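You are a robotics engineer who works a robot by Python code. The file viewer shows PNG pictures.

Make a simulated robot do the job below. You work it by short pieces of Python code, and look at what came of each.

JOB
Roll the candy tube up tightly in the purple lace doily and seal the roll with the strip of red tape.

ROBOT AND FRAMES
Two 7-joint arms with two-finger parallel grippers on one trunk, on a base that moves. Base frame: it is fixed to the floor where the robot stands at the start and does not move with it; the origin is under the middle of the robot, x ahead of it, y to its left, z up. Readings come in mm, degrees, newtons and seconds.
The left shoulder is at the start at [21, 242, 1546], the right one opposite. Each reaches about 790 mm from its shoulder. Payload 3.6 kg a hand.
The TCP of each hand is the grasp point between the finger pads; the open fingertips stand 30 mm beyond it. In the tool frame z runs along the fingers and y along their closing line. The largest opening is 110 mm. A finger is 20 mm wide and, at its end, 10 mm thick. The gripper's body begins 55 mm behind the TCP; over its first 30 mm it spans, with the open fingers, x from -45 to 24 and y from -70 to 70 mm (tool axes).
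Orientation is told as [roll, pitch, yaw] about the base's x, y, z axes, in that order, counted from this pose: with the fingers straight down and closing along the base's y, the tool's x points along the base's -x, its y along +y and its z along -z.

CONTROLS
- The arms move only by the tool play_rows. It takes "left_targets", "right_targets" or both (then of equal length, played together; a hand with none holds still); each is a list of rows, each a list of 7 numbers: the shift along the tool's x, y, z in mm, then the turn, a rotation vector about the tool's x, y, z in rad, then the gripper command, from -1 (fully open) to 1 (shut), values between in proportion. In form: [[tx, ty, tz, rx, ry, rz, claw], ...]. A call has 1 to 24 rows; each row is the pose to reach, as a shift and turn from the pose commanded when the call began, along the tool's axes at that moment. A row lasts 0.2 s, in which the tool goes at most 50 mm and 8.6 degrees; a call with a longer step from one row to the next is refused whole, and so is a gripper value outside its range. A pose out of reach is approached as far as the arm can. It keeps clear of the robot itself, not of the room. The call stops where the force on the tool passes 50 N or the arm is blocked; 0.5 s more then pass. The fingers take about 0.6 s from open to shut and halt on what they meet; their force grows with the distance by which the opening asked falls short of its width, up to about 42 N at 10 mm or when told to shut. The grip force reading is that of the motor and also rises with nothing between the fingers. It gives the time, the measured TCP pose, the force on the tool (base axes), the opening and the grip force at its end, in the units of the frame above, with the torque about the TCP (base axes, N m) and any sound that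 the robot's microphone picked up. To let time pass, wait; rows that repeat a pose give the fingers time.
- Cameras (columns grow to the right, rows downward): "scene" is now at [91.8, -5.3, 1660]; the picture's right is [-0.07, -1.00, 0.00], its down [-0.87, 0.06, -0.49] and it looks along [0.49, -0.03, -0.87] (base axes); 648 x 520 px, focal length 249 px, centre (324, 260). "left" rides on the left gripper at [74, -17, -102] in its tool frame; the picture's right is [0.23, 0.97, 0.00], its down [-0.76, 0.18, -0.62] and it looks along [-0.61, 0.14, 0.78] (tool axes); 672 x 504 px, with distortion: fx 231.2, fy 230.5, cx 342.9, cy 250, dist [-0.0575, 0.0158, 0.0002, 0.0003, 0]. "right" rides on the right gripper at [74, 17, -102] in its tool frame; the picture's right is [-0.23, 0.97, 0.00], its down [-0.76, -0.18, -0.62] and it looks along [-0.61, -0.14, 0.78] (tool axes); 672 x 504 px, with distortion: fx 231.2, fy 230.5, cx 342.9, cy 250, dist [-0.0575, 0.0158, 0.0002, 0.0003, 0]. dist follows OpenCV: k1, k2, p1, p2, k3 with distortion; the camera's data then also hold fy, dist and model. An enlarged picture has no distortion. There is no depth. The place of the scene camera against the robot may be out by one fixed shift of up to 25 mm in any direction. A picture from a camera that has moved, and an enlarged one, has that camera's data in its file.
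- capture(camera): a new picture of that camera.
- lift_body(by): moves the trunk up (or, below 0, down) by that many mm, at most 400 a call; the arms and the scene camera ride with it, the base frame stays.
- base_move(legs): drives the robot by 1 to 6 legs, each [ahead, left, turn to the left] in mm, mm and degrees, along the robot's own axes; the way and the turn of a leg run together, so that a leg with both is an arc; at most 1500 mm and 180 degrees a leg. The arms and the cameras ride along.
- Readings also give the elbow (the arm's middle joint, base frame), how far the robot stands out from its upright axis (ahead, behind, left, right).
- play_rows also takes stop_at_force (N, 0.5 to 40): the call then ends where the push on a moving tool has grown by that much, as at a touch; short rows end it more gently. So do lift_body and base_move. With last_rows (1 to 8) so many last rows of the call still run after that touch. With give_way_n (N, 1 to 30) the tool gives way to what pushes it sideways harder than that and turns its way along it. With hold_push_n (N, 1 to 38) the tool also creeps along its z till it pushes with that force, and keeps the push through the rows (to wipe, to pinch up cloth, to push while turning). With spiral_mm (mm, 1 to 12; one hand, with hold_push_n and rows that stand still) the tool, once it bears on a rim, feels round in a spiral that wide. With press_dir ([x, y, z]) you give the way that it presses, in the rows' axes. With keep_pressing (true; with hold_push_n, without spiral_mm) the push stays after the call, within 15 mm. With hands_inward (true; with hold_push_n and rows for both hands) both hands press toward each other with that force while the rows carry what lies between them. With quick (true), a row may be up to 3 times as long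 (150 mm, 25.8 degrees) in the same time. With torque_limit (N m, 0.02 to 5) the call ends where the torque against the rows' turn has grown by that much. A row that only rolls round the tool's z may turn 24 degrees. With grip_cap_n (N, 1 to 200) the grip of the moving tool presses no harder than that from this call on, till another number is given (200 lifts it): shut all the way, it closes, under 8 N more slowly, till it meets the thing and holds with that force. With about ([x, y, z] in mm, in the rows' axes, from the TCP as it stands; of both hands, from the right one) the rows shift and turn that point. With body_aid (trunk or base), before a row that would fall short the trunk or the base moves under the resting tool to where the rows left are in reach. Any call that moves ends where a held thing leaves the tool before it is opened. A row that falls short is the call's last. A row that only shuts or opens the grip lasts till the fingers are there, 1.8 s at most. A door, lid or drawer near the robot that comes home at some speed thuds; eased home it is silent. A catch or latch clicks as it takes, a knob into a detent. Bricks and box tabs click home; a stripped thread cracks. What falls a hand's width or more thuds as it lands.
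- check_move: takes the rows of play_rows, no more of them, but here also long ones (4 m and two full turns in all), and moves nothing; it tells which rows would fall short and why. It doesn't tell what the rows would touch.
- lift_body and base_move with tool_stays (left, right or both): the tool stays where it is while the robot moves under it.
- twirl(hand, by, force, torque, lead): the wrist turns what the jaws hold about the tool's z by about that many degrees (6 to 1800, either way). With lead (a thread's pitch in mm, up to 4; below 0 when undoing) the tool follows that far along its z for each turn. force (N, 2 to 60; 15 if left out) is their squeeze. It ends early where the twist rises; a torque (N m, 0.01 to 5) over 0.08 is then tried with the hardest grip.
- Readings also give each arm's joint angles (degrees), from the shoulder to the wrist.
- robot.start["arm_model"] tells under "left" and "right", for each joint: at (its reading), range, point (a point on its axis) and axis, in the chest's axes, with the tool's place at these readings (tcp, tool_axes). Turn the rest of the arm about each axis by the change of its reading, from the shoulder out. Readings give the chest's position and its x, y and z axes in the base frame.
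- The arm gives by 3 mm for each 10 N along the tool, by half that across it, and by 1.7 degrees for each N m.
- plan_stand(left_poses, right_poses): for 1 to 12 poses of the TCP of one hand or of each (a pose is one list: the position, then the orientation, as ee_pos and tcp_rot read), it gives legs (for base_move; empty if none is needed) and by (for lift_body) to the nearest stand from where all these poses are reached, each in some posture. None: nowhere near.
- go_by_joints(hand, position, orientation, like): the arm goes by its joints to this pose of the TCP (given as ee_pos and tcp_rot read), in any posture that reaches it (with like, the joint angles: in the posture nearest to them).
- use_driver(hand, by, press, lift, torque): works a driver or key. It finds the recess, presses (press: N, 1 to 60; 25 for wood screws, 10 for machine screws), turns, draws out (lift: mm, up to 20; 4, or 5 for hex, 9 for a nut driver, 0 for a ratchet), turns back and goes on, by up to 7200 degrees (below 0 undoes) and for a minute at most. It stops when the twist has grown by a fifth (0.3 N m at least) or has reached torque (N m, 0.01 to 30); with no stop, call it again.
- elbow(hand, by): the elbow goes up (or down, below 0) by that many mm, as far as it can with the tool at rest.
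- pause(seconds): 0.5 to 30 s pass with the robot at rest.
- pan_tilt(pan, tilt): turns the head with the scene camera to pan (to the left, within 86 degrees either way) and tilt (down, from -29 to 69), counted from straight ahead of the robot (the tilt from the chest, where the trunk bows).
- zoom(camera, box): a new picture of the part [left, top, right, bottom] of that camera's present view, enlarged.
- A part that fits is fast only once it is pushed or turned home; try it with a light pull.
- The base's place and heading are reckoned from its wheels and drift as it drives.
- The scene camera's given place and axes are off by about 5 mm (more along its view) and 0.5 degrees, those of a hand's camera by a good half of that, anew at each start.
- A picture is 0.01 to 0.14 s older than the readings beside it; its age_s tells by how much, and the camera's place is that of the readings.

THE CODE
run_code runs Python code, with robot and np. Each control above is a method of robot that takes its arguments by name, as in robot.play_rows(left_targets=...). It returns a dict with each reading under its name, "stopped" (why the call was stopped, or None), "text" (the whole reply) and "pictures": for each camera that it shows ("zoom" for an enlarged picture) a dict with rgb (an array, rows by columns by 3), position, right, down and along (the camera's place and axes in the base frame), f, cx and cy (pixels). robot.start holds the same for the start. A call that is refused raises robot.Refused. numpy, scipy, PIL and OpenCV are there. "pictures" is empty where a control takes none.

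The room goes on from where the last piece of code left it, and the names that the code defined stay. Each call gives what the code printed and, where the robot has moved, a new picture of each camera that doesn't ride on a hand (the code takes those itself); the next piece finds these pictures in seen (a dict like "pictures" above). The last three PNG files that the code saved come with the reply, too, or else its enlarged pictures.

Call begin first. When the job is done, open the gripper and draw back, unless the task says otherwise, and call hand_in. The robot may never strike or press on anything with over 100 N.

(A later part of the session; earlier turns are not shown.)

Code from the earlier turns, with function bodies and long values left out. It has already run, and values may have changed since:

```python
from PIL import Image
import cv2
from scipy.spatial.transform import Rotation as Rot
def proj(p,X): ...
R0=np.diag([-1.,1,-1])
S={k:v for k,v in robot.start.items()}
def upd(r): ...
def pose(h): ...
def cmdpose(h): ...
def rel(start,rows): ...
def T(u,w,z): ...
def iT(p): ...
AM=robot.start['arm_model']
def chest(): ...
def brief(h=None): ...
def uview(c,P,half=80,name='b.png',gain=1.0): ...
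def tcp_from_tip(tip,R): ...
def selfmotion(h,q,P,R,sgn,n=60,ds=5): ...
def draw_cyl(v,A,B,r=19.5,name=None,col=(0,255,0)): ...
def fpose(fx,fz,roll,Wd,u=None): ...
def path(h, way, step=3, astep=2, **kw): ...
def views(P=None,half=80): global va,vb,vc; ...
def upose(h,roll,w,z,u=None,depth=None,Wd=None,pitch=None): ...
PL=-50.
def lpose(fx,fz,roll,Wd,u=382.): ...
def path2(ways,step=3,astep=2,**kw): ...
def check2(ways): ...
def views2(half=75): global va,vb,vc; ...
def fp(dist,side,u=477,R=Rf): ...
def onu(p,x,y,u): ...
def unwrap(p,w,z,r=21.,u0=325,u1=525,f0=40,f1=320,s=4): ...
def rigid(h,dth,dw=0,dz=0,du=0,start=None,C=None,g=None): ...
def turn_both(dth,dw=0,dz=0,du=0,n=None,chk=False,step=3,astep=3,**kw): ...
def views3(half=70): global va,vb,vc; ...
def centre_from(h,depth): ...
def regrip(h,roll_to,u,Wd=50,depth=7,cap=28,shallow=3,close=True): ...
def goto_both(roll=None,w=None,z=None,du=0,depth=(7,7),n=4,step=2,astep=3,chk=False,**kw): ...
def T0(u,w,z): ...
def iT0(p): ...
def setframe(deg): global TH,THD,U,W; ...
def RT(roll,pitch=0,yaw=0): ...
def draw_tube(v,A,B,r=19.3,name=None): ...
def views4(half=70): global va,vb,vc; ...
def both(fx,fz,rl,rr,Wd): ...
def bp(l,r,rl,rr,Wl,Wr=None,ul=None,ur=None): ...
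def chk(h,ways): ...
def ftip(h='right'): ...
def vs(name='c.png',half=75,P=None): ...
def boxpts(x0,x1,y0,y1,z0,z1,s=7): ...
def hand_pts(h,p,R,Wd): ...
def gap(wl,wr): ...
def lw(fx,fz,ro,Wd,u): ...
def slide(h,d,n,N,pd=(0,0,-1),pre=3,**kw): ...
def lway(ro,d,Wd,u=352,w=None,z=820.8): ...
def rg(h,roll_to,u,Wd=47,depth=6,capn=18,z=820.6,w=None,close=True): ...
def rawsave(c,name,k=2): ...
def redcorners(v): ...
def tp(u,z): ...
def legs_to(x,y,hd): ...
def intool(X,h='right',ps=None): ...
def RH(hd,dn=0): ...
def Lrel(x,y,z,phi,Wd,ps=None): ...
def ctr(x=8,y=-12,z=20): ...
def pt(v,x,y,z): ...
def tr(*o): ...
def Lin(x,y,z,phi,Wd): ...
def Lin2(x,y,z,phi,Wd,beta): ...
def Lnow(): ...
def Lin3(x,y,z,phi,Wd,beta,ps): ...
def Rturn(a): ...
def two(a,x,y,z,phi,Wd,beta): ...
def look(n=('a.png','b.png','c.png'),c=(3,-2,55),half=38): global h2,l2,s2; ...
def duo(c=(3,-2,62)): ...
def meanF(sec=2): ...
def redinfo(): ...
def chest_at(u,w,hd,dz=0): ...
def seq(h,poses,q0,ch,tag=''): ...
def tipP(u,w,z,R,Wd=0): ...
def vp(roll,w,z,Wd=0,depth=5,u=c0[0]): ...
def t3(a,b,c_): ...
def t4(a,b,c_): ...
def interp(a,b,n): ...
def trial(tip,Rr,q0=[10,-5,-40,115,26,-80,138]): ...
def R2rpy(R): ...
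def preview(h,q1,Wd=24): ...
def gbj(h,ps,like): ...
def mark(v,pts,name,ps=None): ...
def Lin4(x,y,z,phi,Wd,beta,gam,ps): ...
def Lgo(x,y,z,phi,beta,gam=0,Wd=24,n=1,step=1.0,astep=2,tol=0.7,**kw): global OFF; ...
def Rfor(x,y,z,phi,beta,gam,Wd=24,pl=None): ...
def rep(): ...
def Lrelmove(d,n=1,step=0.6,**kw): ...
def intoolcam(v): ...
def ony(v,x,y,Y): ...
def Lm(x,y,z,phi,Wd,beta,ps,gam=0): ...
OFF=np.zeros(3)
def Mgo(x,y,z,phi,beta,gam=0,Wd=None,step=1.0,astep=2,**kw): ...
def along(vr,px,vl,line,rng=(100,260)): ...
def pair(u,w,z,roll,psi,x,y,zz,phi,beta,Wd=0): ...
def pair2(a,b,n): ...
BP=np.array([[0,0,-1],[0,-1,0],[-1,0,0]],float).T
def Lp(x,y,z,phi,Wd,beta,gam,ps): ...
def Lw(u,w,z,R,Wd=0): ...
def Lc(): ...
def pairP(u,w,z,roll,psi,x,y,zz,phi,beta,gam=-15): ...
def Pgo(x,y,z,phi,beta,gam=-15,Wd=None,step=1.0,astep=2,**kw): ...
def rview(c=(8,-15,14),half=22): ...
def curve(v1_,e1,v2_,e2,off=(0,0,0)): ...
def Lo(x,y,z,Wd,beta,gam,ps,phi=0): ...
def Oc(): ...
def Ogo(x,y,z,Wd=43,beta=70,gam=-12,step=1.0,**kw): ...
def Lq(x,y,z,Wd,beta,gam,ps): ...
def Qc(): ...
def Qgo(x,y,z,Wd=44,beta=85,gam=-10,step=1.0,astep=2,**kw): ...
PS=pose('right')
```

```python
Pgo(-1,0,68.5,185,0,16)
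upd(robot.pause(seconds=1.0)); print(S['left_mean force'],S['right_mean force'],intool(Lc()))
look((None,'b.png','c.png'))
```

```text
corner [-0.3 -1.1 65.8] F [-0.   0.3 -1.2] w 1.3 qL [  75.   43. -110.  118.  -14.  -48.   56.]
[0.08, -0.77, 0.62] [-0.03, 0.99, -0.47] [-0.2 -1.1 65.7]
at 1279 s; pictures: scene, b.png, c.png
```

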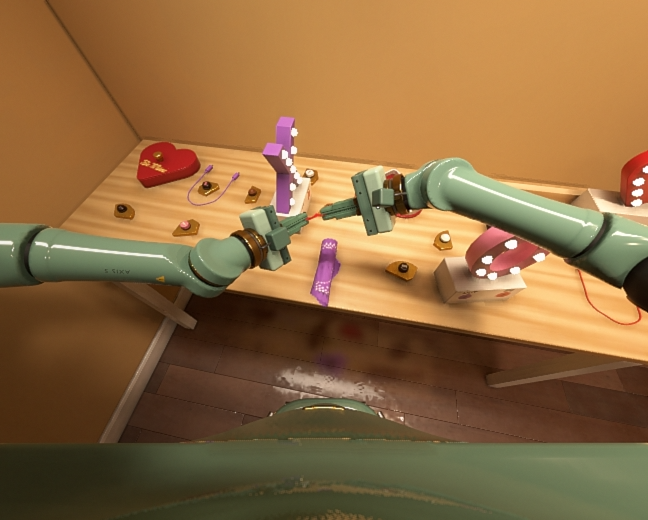

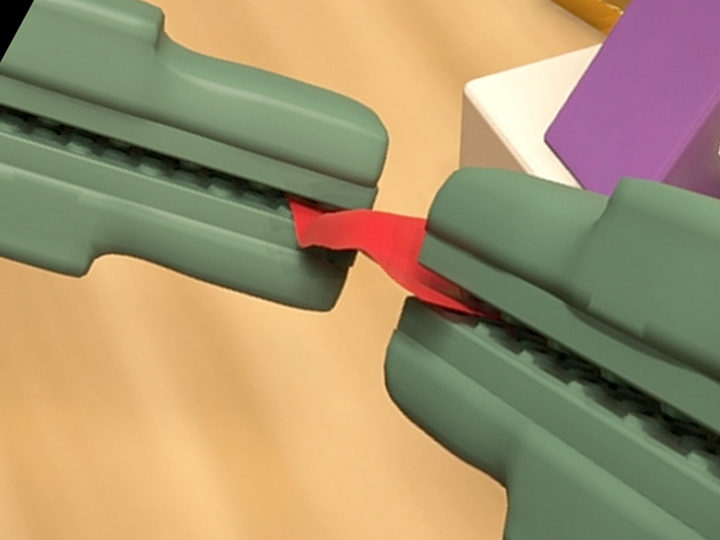

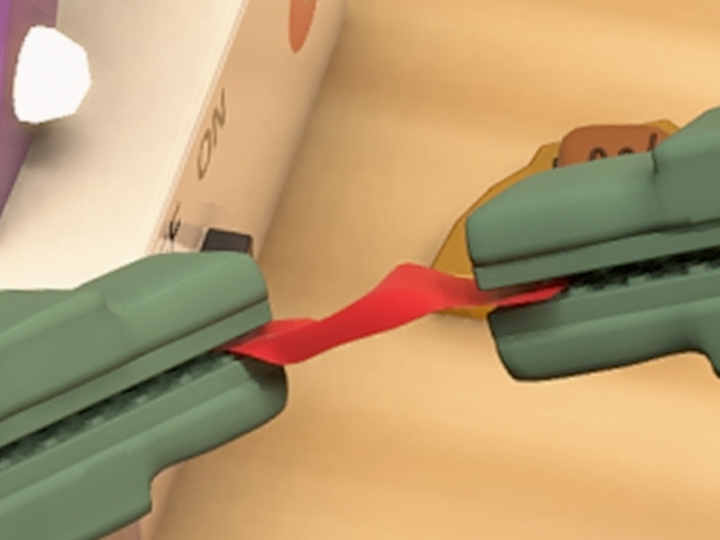

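```python
Pgo(-1,0,66,185,0,16)
PB=[pairP(462,-435,975,58,-28,-1,8.8,64.5,205,0,16), pairP(460,-450,945,55,-24,-1,17.5,60.6,235,0,16), pairP(460,-462,915,52,-20,-1,24,56.2,265,0,16)]
PC=[(Lw(464,-436,885,RT(0,-58,180)),tipP(462,-471,880,RT(50,0,-8))), (Lw(465,-437,843,RT(10,-58,180)),tipP(462,-472,838,RT(50,0,0)))]
for wl,wr in PB+PC:
    c=wl[0]+wl[1]@np.array([-10,0,30.]); t=wr[0]+30*wr[1][:,2]
    print('gap',gap(wl,wr),'corner',iT(c).round(1),'rtip',iT(t).round(1),'d',np.linalg.norm(c-t).round(1),'in right',intool(c,ps=wr[:2]),'rtip in left',intool(t,ps=wl[:2]), 'zL',iT(wl[1][:,2]).round(2),'yL',iT(wl[1][:,1]).round(2))
seq('left',[a for a,b in PB+PC],S['left_joint angles'],chest(),'L')
seq('right',[b for a,b in PB+PC],S['right_joint angles'],chest(),'R')
print(AM['left']['range'])
```

```text
corner [ 0.7 -2.9 65.2] F [-0.3  0.   0.2] w 1.3 qL [  75.   43. -110.  118.  -14.  -48.   56.]
gap 30.4 corner [ 467.  -401.9  962.9] rtip [ 462. -435.  975.] d 35.6 in right [-1.   8.8 64.5] rtip in left [-43.9   6.6  38.7] zL [ 0.79 -0.51 -0.34] yL [0.43 0.07 0.9 ]
gap 24.2 corner [ 468.  -416.   940.2] rtip [ 460. -450.  945.] d 35.3 in right [-1.  17.5 60.6] rtip in left [-40.9  15.   37.8] zL [ 0.79 -0.47 -0.4 ] yL [ 0.23 -0.37  0.9 ]
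gap 19.3 corner [ 469.1 -427.7  916.4] rtip [ 460. -462.  915.] d 35.5 in right [-1.  24.  56.2] rtip in left [-35.5  24.   36.3] zL [ 0.81 -0.38 -0.45] yL [ 0.03 -0.73  0.68]
gap 14.5 corner [ 464. -436.  885.] rtip [ 462. -471.  880.] d 35.4 in right [ 1.7 26.3 53.6] rtip in left [-15.3  35.   31. ] zL [ 0.85  0.   -0.53] yL [-0. -1. -0.]
gap 14.2 corner [ 465. -437.  843.] rtip [ 462. -472.  838.] d 35.5 in right [-3.  26.3 53.6] rtip in left [-10.6  35.3  26.8] zL [ 0.85  0.09 -0.52] yL [-0.   -0.98 -0.17]
L
  [80, 39, -116, 114, -17, -46, 46] e0 m30@4 elb[206, -46, 1175] wr[297, -282, 1035]
  [87, 30, -127, 112, -11, -53, 28] e0 m20@3 elb[242, -78, 1201] wr[301, -304, 1030]
  [92, 19, -135, 110, 1, -65, 10] e0 m12@3 elb[275, -128, 1218] wr[297, -338, 1021]
  [92, -2, -138, 103, 42, -92, -17] e0 m9@3 elb[304, -238, 1220] wr[283, -436, 1010]
  [86, -8, -141, 93, 46, -94, -24] e0 m6@3 elb[299, -272, 1186] wr[284, -459, 966]
R
  [61, 39, -74, 99, 109, -43, 87] e0 m45@4 elb[323, -874, 1119] wr[462, -622, 1092]
  [59, 40, -75, 98, 108, -43, 82] e0 m46@4 elb[317, -878, 1112] wr[460, -630, 1071]
  [58, 40, -76, 95, 107, -44, 76] e0 m49@4 elb[312, -878, 1105] wr[460, -635, 1050]
  [54, 39, -75, 91, 106, -45, 61] e0 m53@4 elb[306, -873, 1091] wr[462, -640, 1021]
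  [49, 35, -73, 84, 107, -44, 44] e0 m57@5 elb[295, -860, 1068] wr[462, -641, 979]
[[-66.0, 170.0], [-23.0, 147.0], [-147.0, 147.0], [2.0, 144.0], [-164.0, 164.0], [-164.0, 164.0], [-172.0, 172.0]]
at 1280 s; pictures: scene
```

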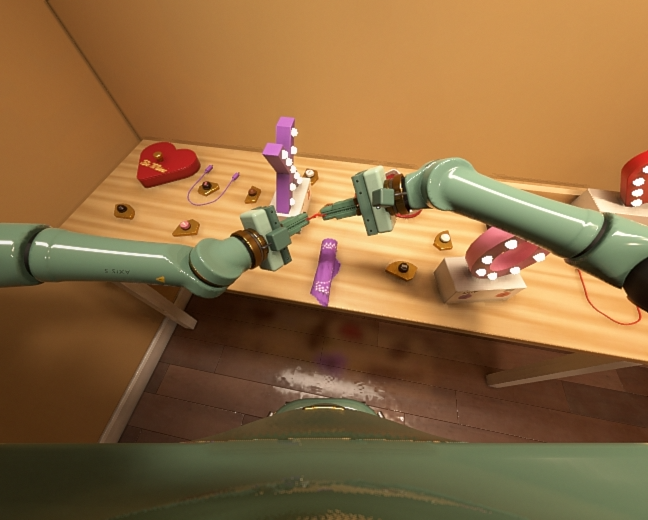

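```python
def rep():
    upd(robot.pause(seconds=0.6))
    c=Lc(); p,R=pose('right'); t=p+30*R[:,2]
    print('corner',iT(c).round(1),'rtip',iT(t).round(1),'d',np.linalg.norm(c-t).round(1),'FL',iT(S['left_mean force']).round(1),'FR',iT(S['right_mean force']).round(1),'w',S['left_grip_width'],S['right_grip_width'])
path2([PB[0]],step=3,astep=1.5,stop_at_force=5); rep()
path2([PB[1]],step=3,astep=1.5,stop_at_force=5); rep()
look((None,'b.png','c.png'),c=(0,8,48))
```

```text
left T [ 445.7 -379.4  971.1] rot [69.8, -15.6, -103.9] F [-0.2 -1.3  0.3] w 1.3 gf 16.9 q [  78.   39. -115.  114.  -17.  -45.   45.] elb [ 205.  -43. 1169.]
right T [ 460.2 -459.6  990.4] rot [54.8, 23.8, -2.6] F [0.  0.5 0.4] w 1.5 gf 21.7 q [ 61.  39. -74.  99. 110. -43.  87.] elb [ 320. -876. 1119.]
corner [ 464.9 -403.2  963.1] rtip [ 460.3 -434.2  974.6] d 33.3 FL [-0.2  0.1  0.2] FR [ 0.1 -0.6 -0.1] w 1.3 1.5
left T [ 449.9 -393.3  954.6] rot [66.3, 10.4, -112.5] F [-0.2 -0.1  0.8] w 1.3 gf 17.1 q [  87.   31. -126.  112.  -11.  -53.   27.] elb [ 239.  -75. 1200.]
right T [ 461.4 -471.4  962. ] rot [52.4, 19.5, -1.5] F [-0.5  0.1  0.2] w 1.5 gf 21.9 q [ 59.  40. -75.  98. 107. -44.  83.] elb [ 319. -877. 1110.]
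corner [ 467.6 -415.4  940.4] rtip [ 459.2 -448.7  944.3] d 34.5 FL [0.3 0.2 0. ] FR [-0.1 -0.1 -0.4] w 1.3 1.5
at 1289 s; pictures: scene, b.png, c.png
```

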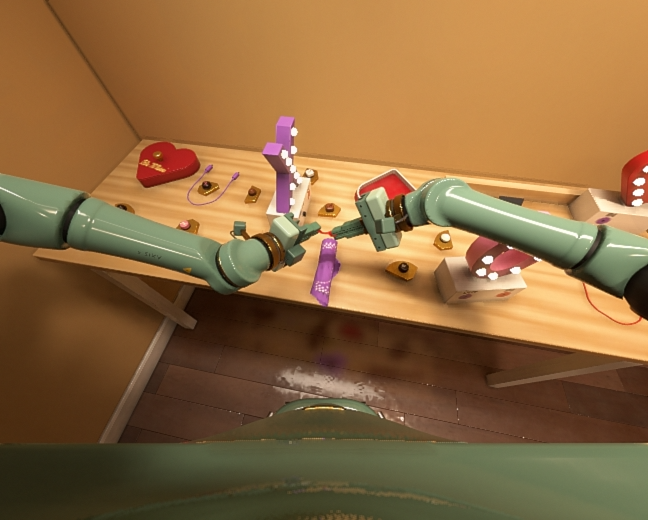

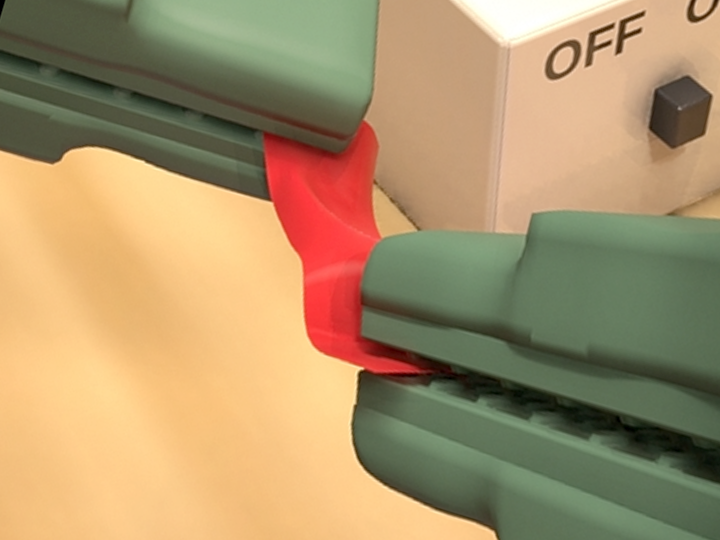

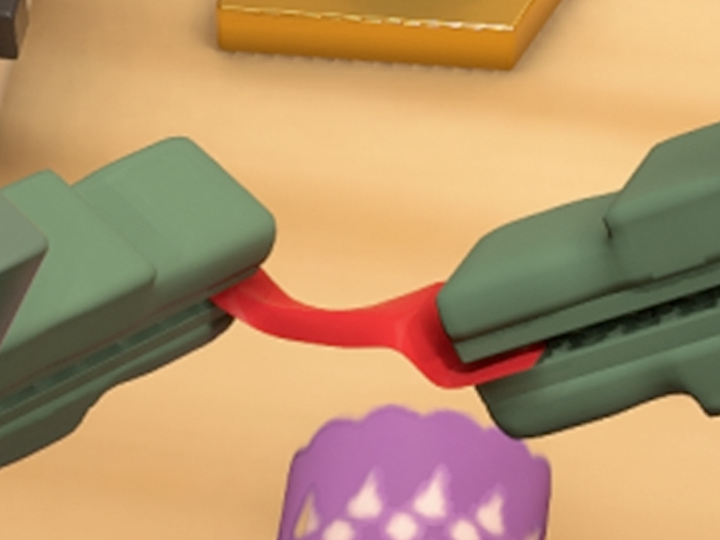

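```python
path2([PB[2]],step=3,astep=1.5,stop_at_force=5); rep()
def chk2(wl,wr):
    n=12; sl,sr=cmdpose('left'),cmdpose('right')
    L=[(p,R,1.0) for p,R in [(sl[0]+(wl[0]-sl[0])*i/n,sl[1]@Rot.from_rotvec(Rot.from_matrix(sl[1].T@wl[1]).as_rotvec()*i/n).as_matrix()) for i in range(1,n+1)]]
    Rr=[(p,R,1.0) for p,R in [(sr[0]+(wr[0]-sr[0])*i/n,sr[1]@Rot.from_rotvec(Rot.from_matrix(sr[1].T@wr[1]).as_rotvec()*i/n).as_matrix()) for i in range(1,n+1)]]
    print([round(float(np.linalg.norm(a[0]+a[1]@np.array([-10,0,30.])-b[0]-30*b[1][:,2])),1) for a,b in zip(L,Rr)])
    print(robot.check_move(left_targets=rel(sl,L),right_targets=rel(sr,Rr))['text'][:600])
chk2(*PC[0])
look((None,'b.png','c.png'),c=(0,12,44))
```

```text
left T [ 451.3 -409.8  935. ] rot [56.9, 35.4, -123.1] F [-1.   0.4  0.6] w 1.3 gf 17.6 q [  86.   24. -127.  110.    0.  -62.    0.] elb [ 256. -109. 1190.]
right T [ 461.  -485.8  933.5] rot [50.3, 15.4, 0.0] F [ 0.  -0.8  0. ] w 1.5 gf 22.2 q [ 57.  40. -76.  96. 106. -44.  77.] elb [ 313. -876. 1107.]
corner [ 469.8 -426.4  915.5] rtip [ 461.4 -462.1  915.1] d 36.7 FL [-0.1  0.6  0.4] FR [-0.4 -0.4 -0.4] w 1.3 1.5
[35.2, 35.0, 34.8, 34.7, 34.7, 34.7, 34.7, 34.8, 34.9, 35.0, 35.2, 35.4]
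every row is in reach
at 1294 s; pictures: scene, b.png, c.png
```

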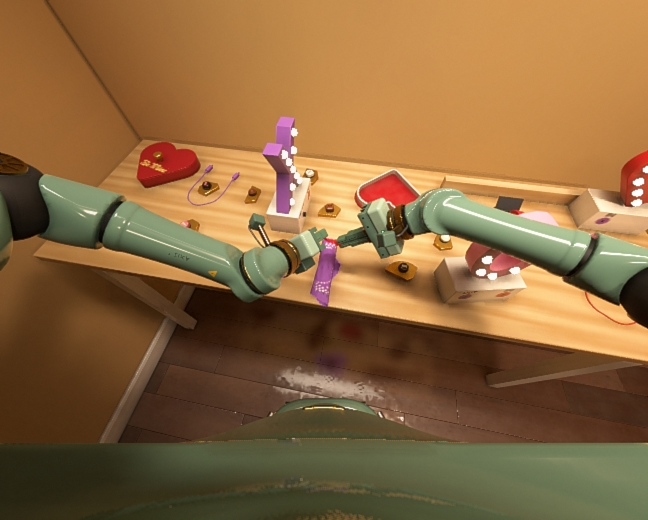

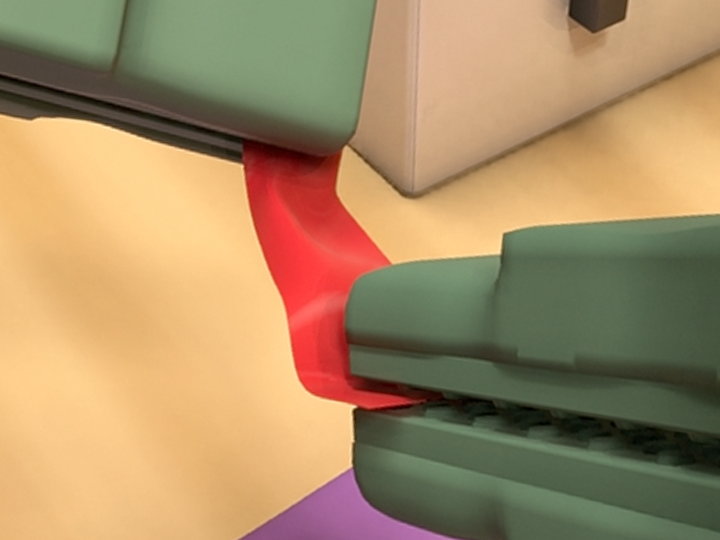

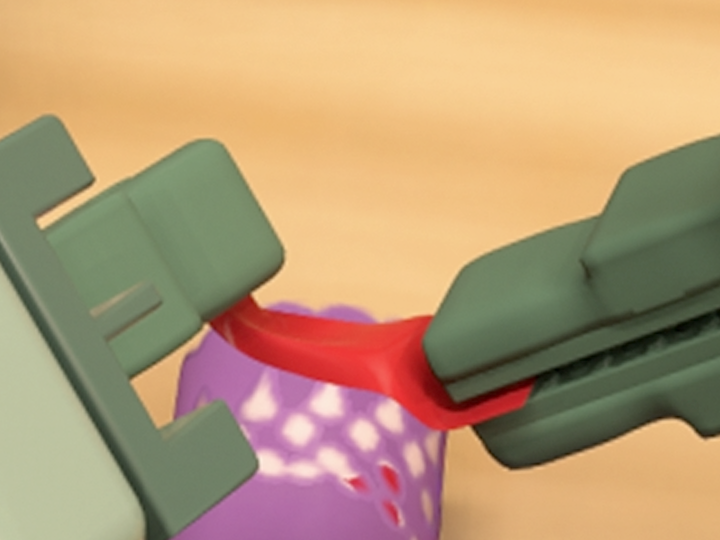

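```python
path2([PC[0]],step=3,astep=1.5,stop_at_force=5); rep()
P=T(464,-445,860)
l2=uview('left',P,60,'a.png',1.3); h2=uview('right',P,55,'b.png',1.3); s2=uview('scene',P,70,'c.png',1.3)
```

```text
left T [ 444.1 -434.8  909.9] rot [0.1, 58.2, -167.1] F [-0.4 -0.3 -0.6] w 1.0 gf 17.1 q [  84.    6. -128.  104.   36.  -95.  -29.] elb [ 289. -200. 1180.]
right T [ 462.8 -493.8  898.9] rot [49.6, 6.1, 7.8] F [-0.2 -0.4 -0.5] w 1.5 gf 21.7 q [ 54.  38. -74.  91. 106. -46.  61.] elb [ 305. -869. 1090.]
corner [ 464.  -434.5  885.4] rtip [ 462.8 -470.8  879.7] d 36.7 FL [-0.1  0.1  0.1] FR [ 0.2 -0.  -0.1] w 1.0 1.5
at 1301 s; pictures: scene, a.png, b.png, c.png
```

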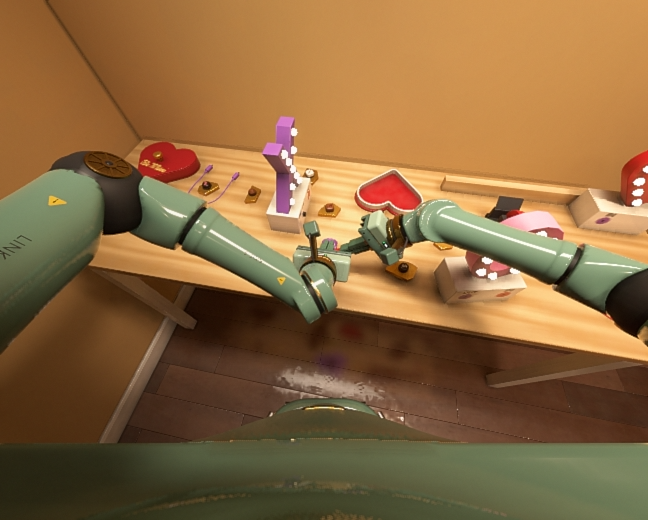

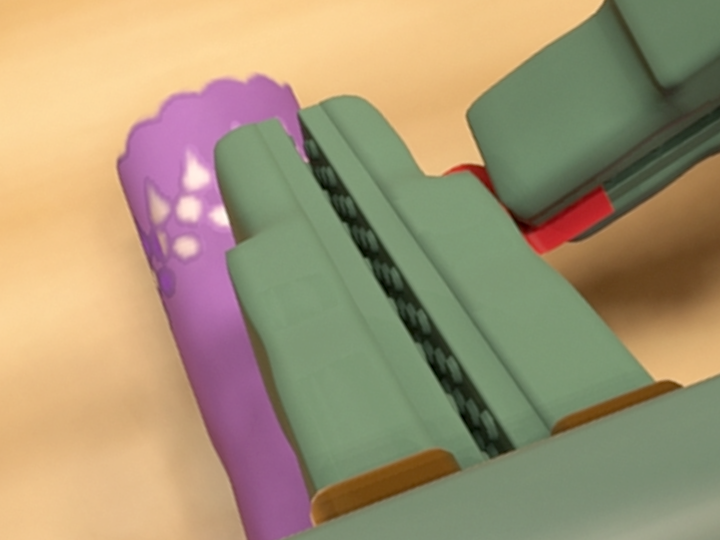

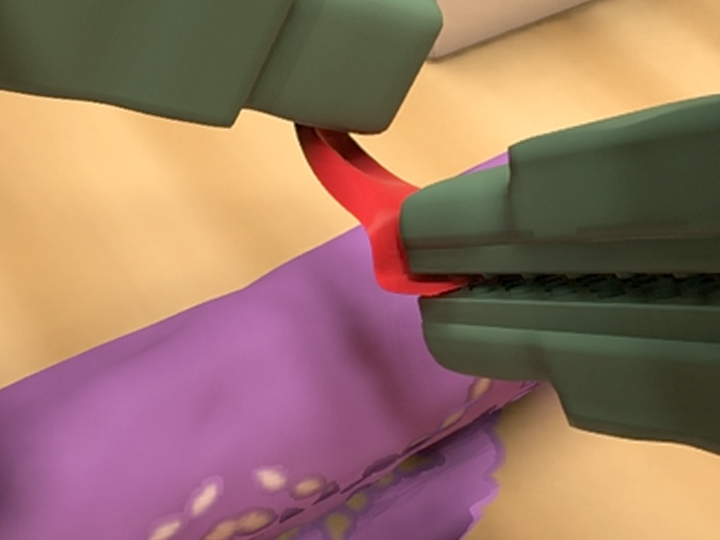

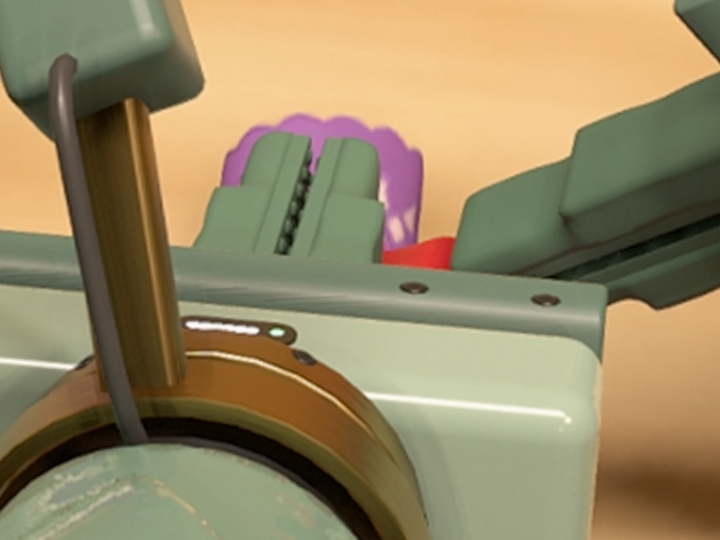

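```python
for u,pts in ((455,[(297,125),(310,165),(335,197),(360,222),(372,260),(380,288),(420,293),(468,284)]),(470,[(350,135),(385,168),(420,187)]),(464,[(385,132)])):
    print(u,[np.round(onu(h2,x,y,u),1).tolist() for x,y in pts])
def circ(v,u,w=-433,z=821,r=21,col=(0,255,0),im=None):
    im=v['rgb'].copy() if im is None else im
    pts=proj(v,[T(u,w-r*np.sin(a),z-r*np.cos(a)) for a in np.radians(np.arange(0,361,5))])
    cv2.polylines(im,[pts.round().astype(np.int32)],False,col,1); return im
h3=uview('right',T(450,-440,845),95,None,1.3)
im=circ(h3,465); im=circ(h3,400,im=im); im=circ(h3,515,im=im)
Image.fromarray(im).save('a.png')
l3=uview('left',T(480,-440,835),70,None,1.3)
im=circ(l3,465); im=circ(l3,515,im=im); Image.fromarray(im).save('c.png')
h4=uview('right',T(462,-450,880),25,'b.png',1.4)
```

```text
455 [[455.0, -443.6, 890.4], [455.0, -446.6, 885.7], [455.0, -452.9, 884.7], [455.0, -459.0, 884.8], [455.0, -461.9, 880.4], [455.0, -463.8, 876.9], [455.0, -472.5, 883.4], [455.0, -481.4, 892.4]]
470 [[470.0, -432.9, 875.5], [470.0, -442.4, 875.7], [470.0, -451.3, 878.3]]
464 [[464.0, -451.1, 890.4]]
at 1301 s; pictures: a.png, c.png, b.png
```

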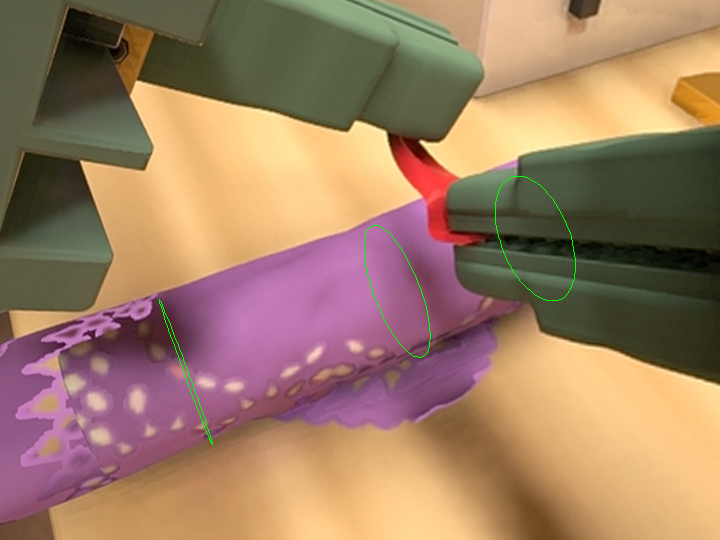

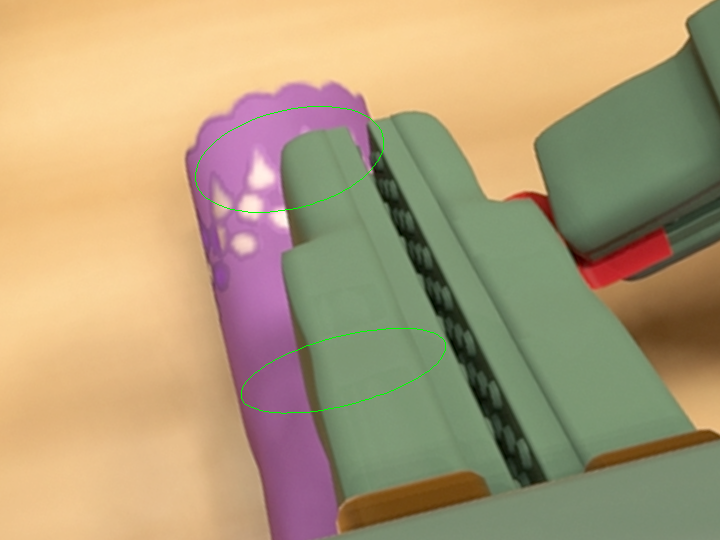

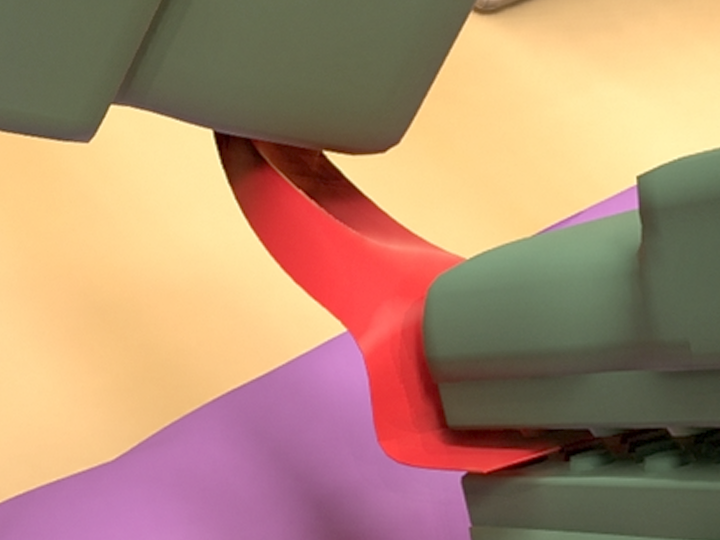

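```python
RLa=RT(10,-61,180); RRa=RT(50,0,-3)
PD=(Lw(468.5,-435.5,863,RLa),tipP(468,-473.5,860,RRa))
print(gap(*PD)); chk2(*PD)
path2([PD],step=2,astep=1.5,stop_at_force=4); rep()
def v3(P=None,hr=30,hl=55):
    global h2,h3,l2
    P=T(465,-450,845) if P is None else P
    h3=uview('right',T(455,-445,835),85,'a.png',1.3); h2=uview('right',P,hr,'b.png',1.4); l2=uview('left',P,hl,'c.png',1.3)
v3(T(465,-450,858))
```

```text
16.5
[35.6, 35.9, 36.1, 36.3, 36.5, 36.8, 37.0, 37.2, 37.4, 37.7, 37.9, 38.1]
every row is in reach
off [2.1 6.1] []
left T [ 447.3 -439.2  883.9] rot [-19.7, 59.8, 176.0] F [ 0.8  0.6 -0.6] w 1.0 gf 16.7 q [  78.    2. -128.   95.   37. -101.  -34.] elb [ 287. -225. 1149.]
right T [ 465.9 -491.2  881.6] rot [50.0, 2.1, 11.3] F [ 0.3 -1.   0.9] w 1.5 gf 21.9 q [ 52.  36. -73.  87. 108. -46.  51.] elb [ 300. -864. 1077.]
corner [ 468.8 -434.4  861.1] rtip [ 466.  -468.2  862.2] d 33.9 FL [ 0.2  0.3 -0.1] FR [ 0.2  0.  -0.4] w 1.0 1.5
at 1305 s; pictures: scene, a.png, b.png, c.png
```

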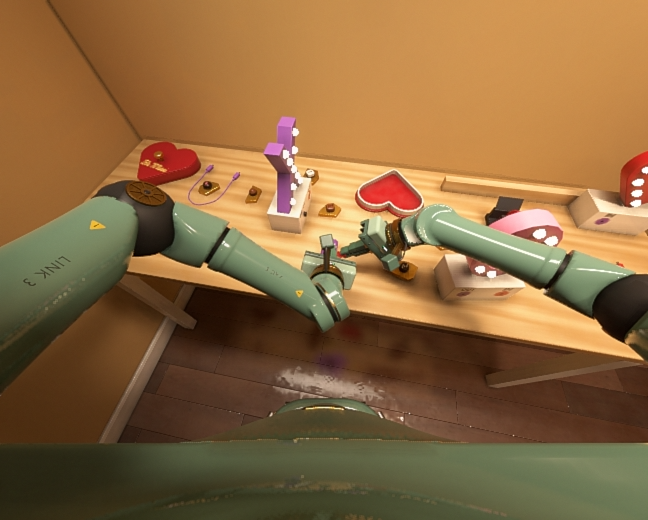

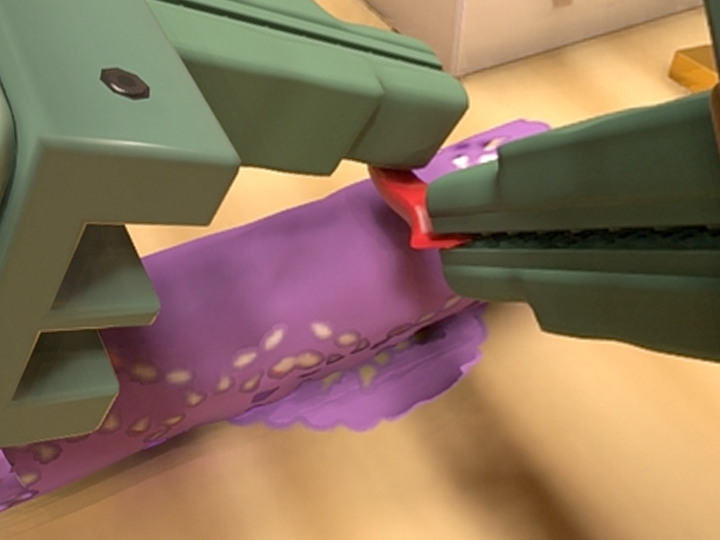

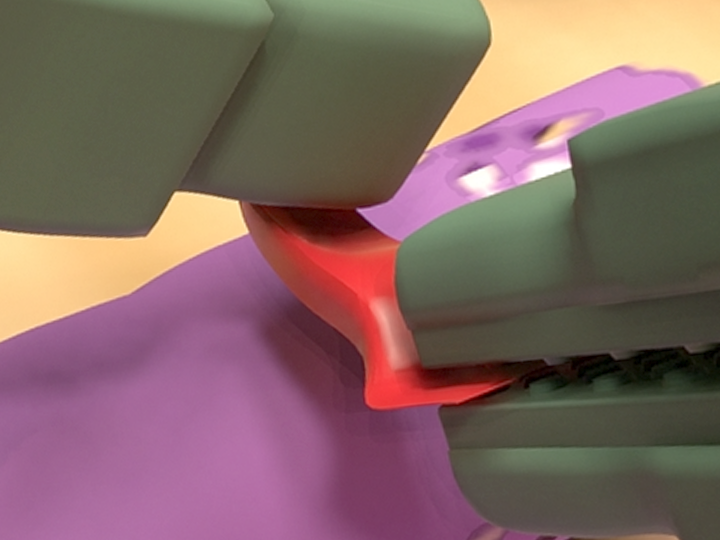

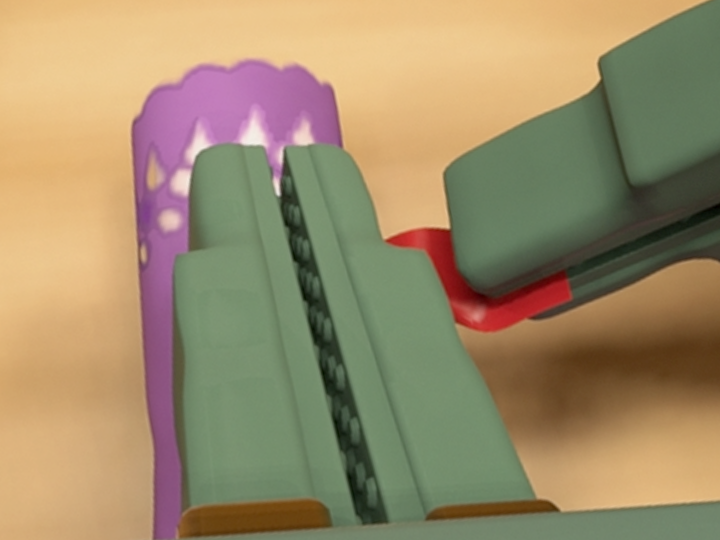

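```python
print(S['text'][:1500])
print(chest())
r=path2([PD],step=1.5,astep=1.5,stop_at_force=4); print(r['text'][:500]); rep()
v3(T(465,-450,858))
```

```text
time_s: 0.0
left_ee_pos: [345.5, 387.8, 1113.6]
left_tcp_rot: [-0.1, -0.1, 0.0]
left_force: [0.4, -0.8, -0.6]
left_wrist_torque: [-0.01, -0.03, 0.0]
left_grip_width: 110.2
left_grip_force: 0.2
left_joint angles: [3.9, 13.8, 14.4, 100.0, 64.1, -136.1, 39.3]
left_elbow: [66.5, 323.4, 1245.6]
right_ee_pos: [359.6, -310.2, 1068.6]
right_tcp_rot: [0.0, 0.1, 0.0]
right_force: [-0.3, 0.3, -0.4]
right_wrist_torque: [-0.02, -0.02, 0.01]
right_grip_width: 109.9
right_grip_force: 0.0
right_joint angles: [6.7, -5.2, 17.8, 95.0, 129.8, 123.8, 118.4]
right_elbow: [82.2, -222.9, 1238.1]
trunk travel left (down, up): [-659.0, 104.0]
robot x, y, heading: [1.5, 3.9, -0.3]
stands out: [417.0, 278.0, 458.0, 380.0]
chest position: [1.4, -1.3, 1546.2]
chest axes: [[1.0, 0.0, -0.0028], [0.0, 1.0, -0.0001], [0.0028, 0.0001, 1.0]]
head pan, tilt: [-3.9, 60.3]
(array([ 124.5, -484.9, 1257.2]), array([[ 0.9175, -0.3892,  0.0816],
       [ 0.3875,  0.9211,  0.0371],
       [-0.0896, -0.0025,  0.996 ]]))
left T [ 446.1 -440.4  888.1] rot [-19.9, 59.8, 175.1] F [ 0.7 -1.9  0.5] w 1.0 gf 16.7 q [  78.    2. -128.   96.   37. -101.  -34.] elb [ 285. -224. 1150.]
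right T [ 468.7 -495.2  880.3] rot [50.3, 2.2, 11.3] F [-0.4  2.1 -0.3] w 1.5 gf 21.4 q [ 51.  37. -72.  86. 109. -46.  49.] elb [ 303. -865. 1077.]
time_s: 1306.2
left_ee_pos: [533.7, -328.8, 888.1]
left_tcp_rot: [-19.9, 59.8, 175.1]
left_force: [1.1, -1.7, 0.5]
left_wrist_torque: [-0.06, -0.01, -0.07]
left_grip_width: 1.0
left_grip_force: 16.7
left_joint angles: [78.4, 1.7, -127.8, 95.7, 36.7, -100.9, -34.5]
left_elbow: [328.4, -153.9, 1150.2]
right_ee_pos: [568.1, -377.1, 880.3]
right_tcp_rot: [50.3, 2.2, 11.3]
right_force: [-0.9, 1.9, -0.3]
right_wrist_torque: [0.04, 0.06, 0.02]
right_grip_width: 1.5
right_grip_force: 21.4
right_joint an
corner [ 467.6 -436.3  865. ] rtip [ 468.8 -472.2  861. ] d 36.1 FL [ 0.4 -1.4 -0.2] FR [-0.6  1.7  0.2] w 1.0 1.5
at 1307 s; pictures: scene, a.png, b.png, c.png
```

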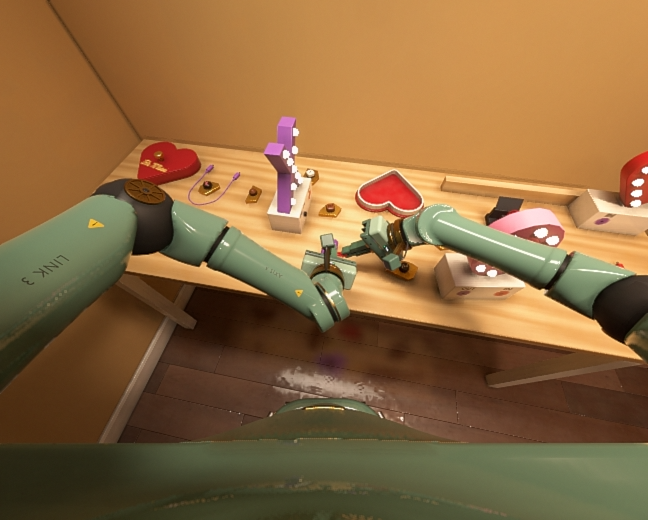

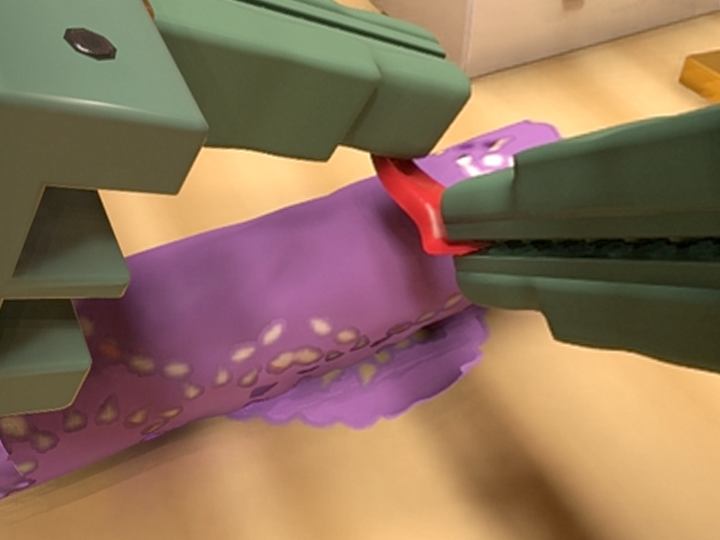

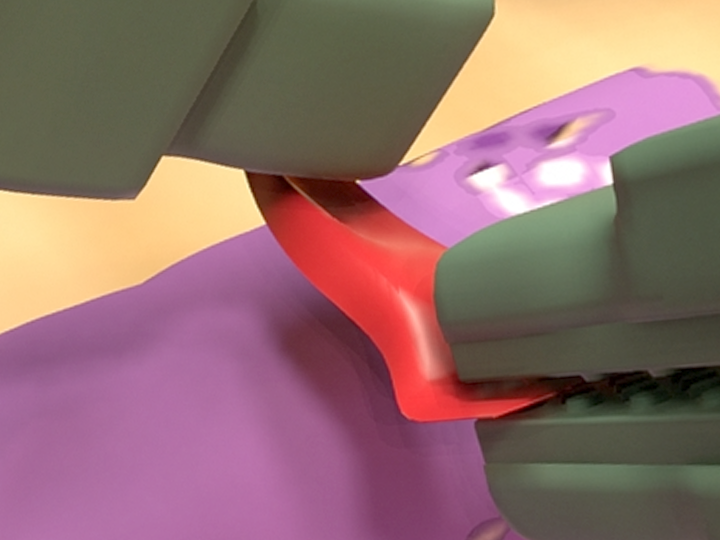

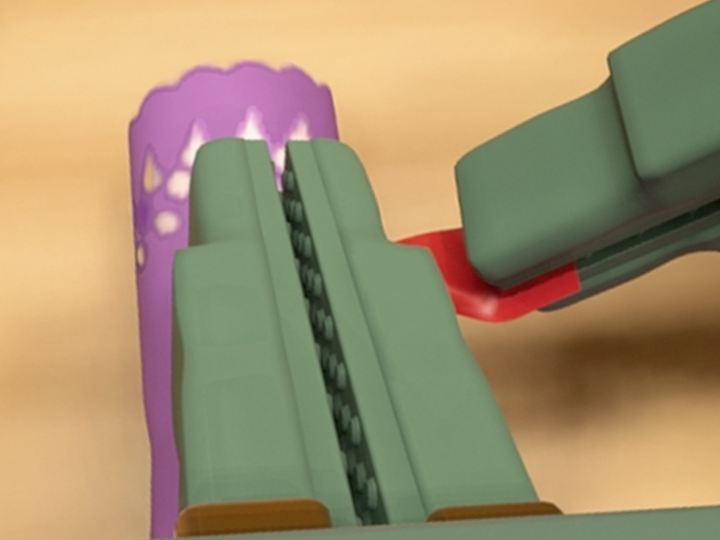

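```python
def pd(z,dw=0,dzr=-3,ul=468.5,ur=468,wl=-435.5): return (Lw(ul,wl,z,RLa),tipP(ur,-473+dw,z+dzr,RRa))
r=path2([pd(851)],step=1.5,astep=1.5,stop_at_force=3); rep()
v3(T(465,-448,848))
```

```text
left T [ 445.4 -439.7  876.4] rot [-19.9, 59.8, 175.1] F [0.8 0.3 0.1] w 1.0 gf 16.4 q [  75.    3. -126.   93.   33. -100.  -37.] elb [ 277. -220. 1134.]
right T [ 467.9 -495.6  867.9] rot [50.2, 2.2, 11.3] F [-1.1  0.2 -0.2] w 1.5 gf 21.6 q [ 50.  36. -72.  84. 109. -46.  47.] elb [ 295. -862. 1072.]
corner [ 467.  -435.4  853.7] rtip [ 468.  -472.7  848.6] d 37.7 FL [ 0.1 -0.1 -0.1] FR [-0.1  0.2  0. ] w 1.0 1.5
at 1310 s; pictures: scene, a.png, b.png, c.png
```

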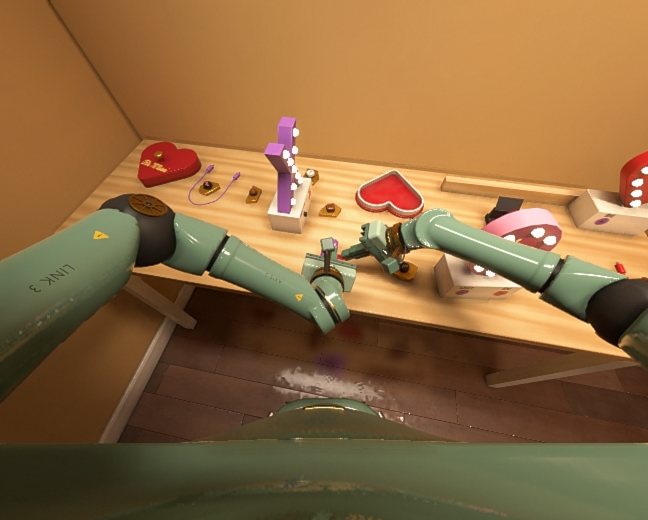

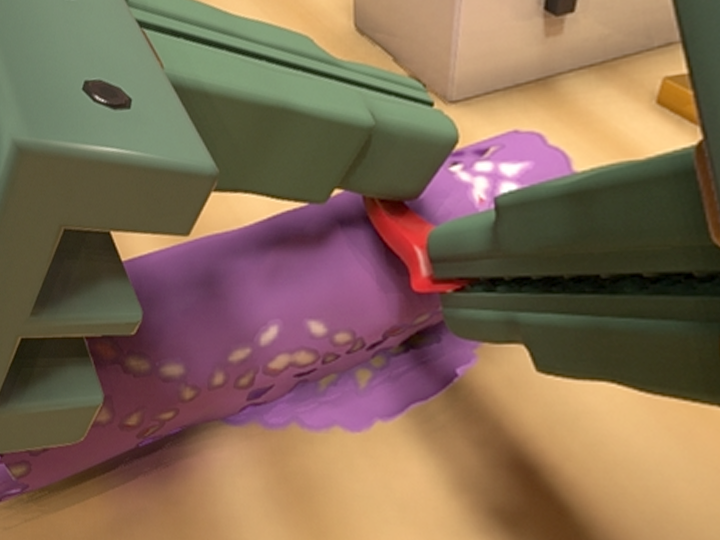

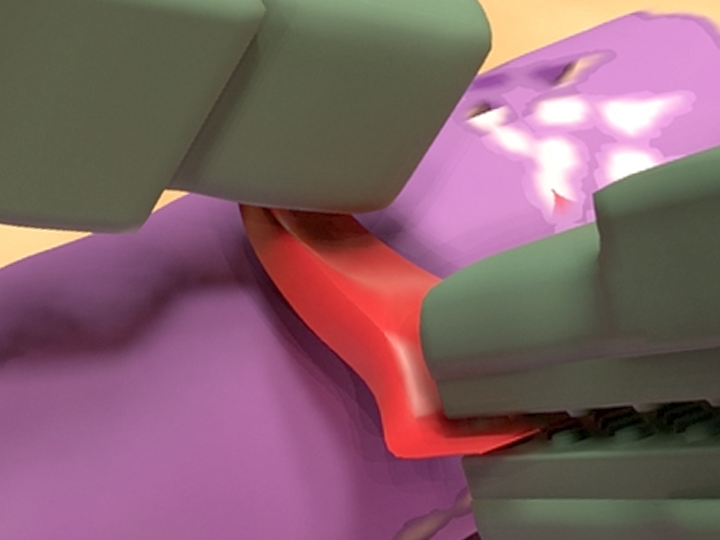

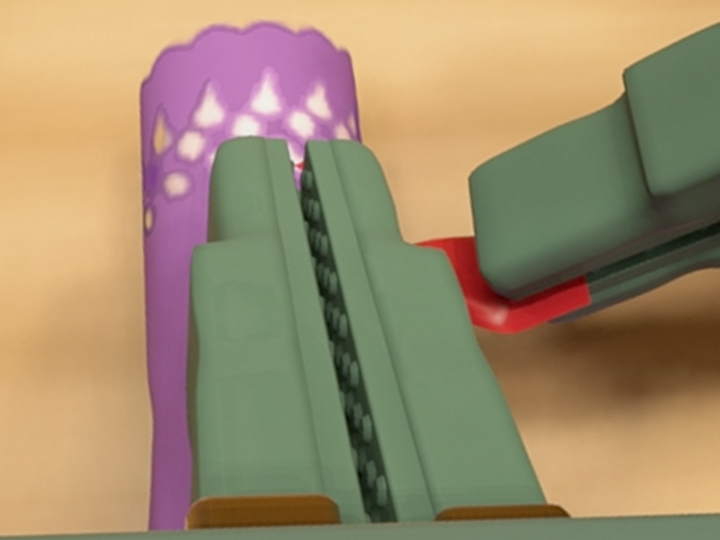

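```python
r=path2([pd(845,dw=-0.3)],step=1.0,astep=1.5,stop_at_force=3); rep()
v3(T(465,-448,843))
```

```text
left T [ 445.4 -440.9  871.1] rot [-20.1, 59.7, 175.1] F [-0.3 -1.6  1. ] w 1.0 gf 16.2 q [  74.    2. -126.   92.   33.  -99.  -37.] elb [ 277. -224. 1133.]
right T [ 468.1 -496.7  861.9] rot [50.3, 2.2, 11.3] F [ 0.4  2.1 -0.2] w 1.5 gf 21.9 q [ 49.  35. -71.  83. 110. -46.  46.] elb [ 292. -858. 1069.]
corner [ 467.1 -436.5  847.9] rtip [ 468.1 -473.6  842.6] d 37.5 FL [ 0.  -1.4  0.5] FR [-0.   1.1  0.5] w 1.0 1.5
at 1312 s; pictures: scene, a.png, b.png, c.png
```

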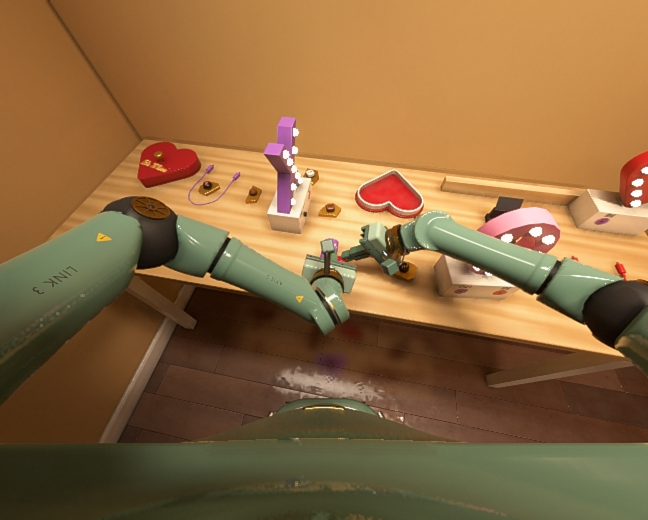

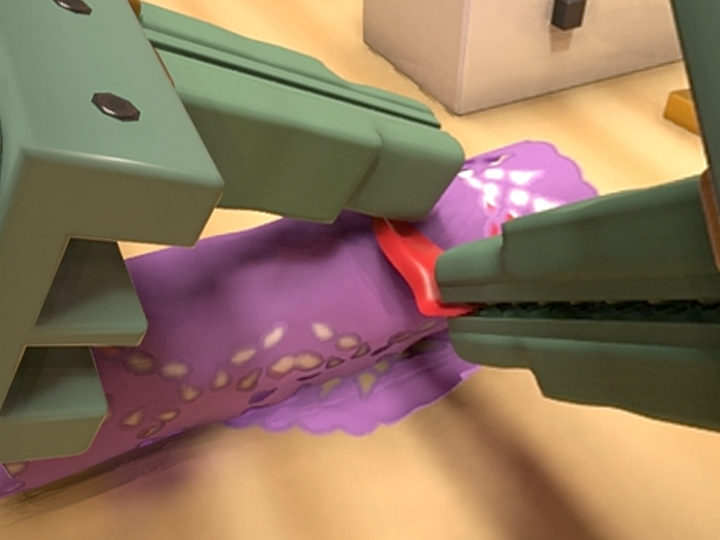

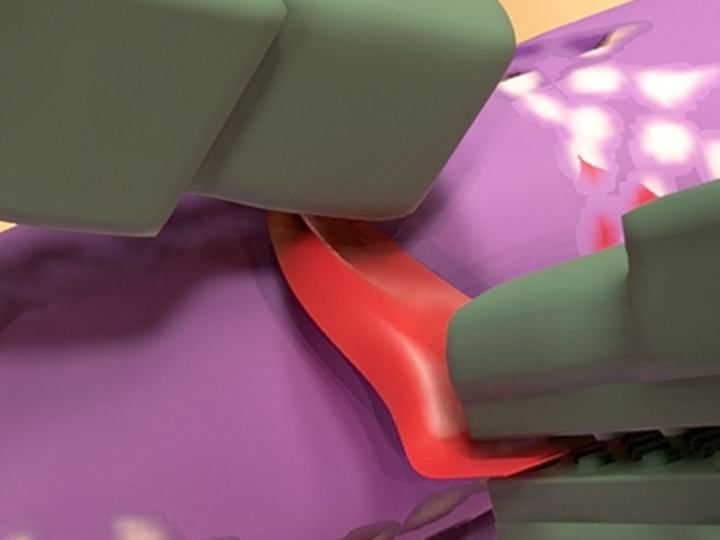

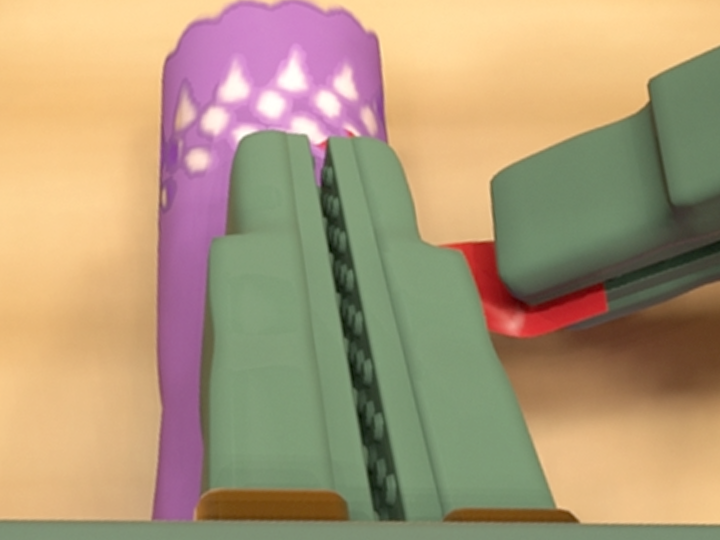

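```python
r=path2([pd(841.5,dw=0.5,dzr=-2)],step=0.7,astep=1.5,stop_at_force=4); rep()
v3(T(465,-448,842))
```

```text
left T [ 445.9 -440.   866.5] rot [-20.1, 59.8, 175.1] F [ 1.1 -1.8  0.8] w 1.0 gf 16.5 q [  74.    2. -127.   92.   32.  -99.  -37.] elb [ 275. -223. 1128.]
right T [ 468.2 -496.6  857.6] rot [50.2, 2.4, 11.1] F [0.4 1.6 0.3] w 1.5 gf 21.7 q [ 49.  35. -71.  82. 110. -46.  45.] elb [ 295. -856. 1069.]
corner [ 467.3 -435.5  843.7] rtip [ 468.  -473.6  838.3] d 38.5 FL [ 1.3 -2.1  0.8] FR [-0.4  1.9  0.6] w 1.0 1.5
at 1315 s; pictures: scene, a.png, b.png, c.png
```

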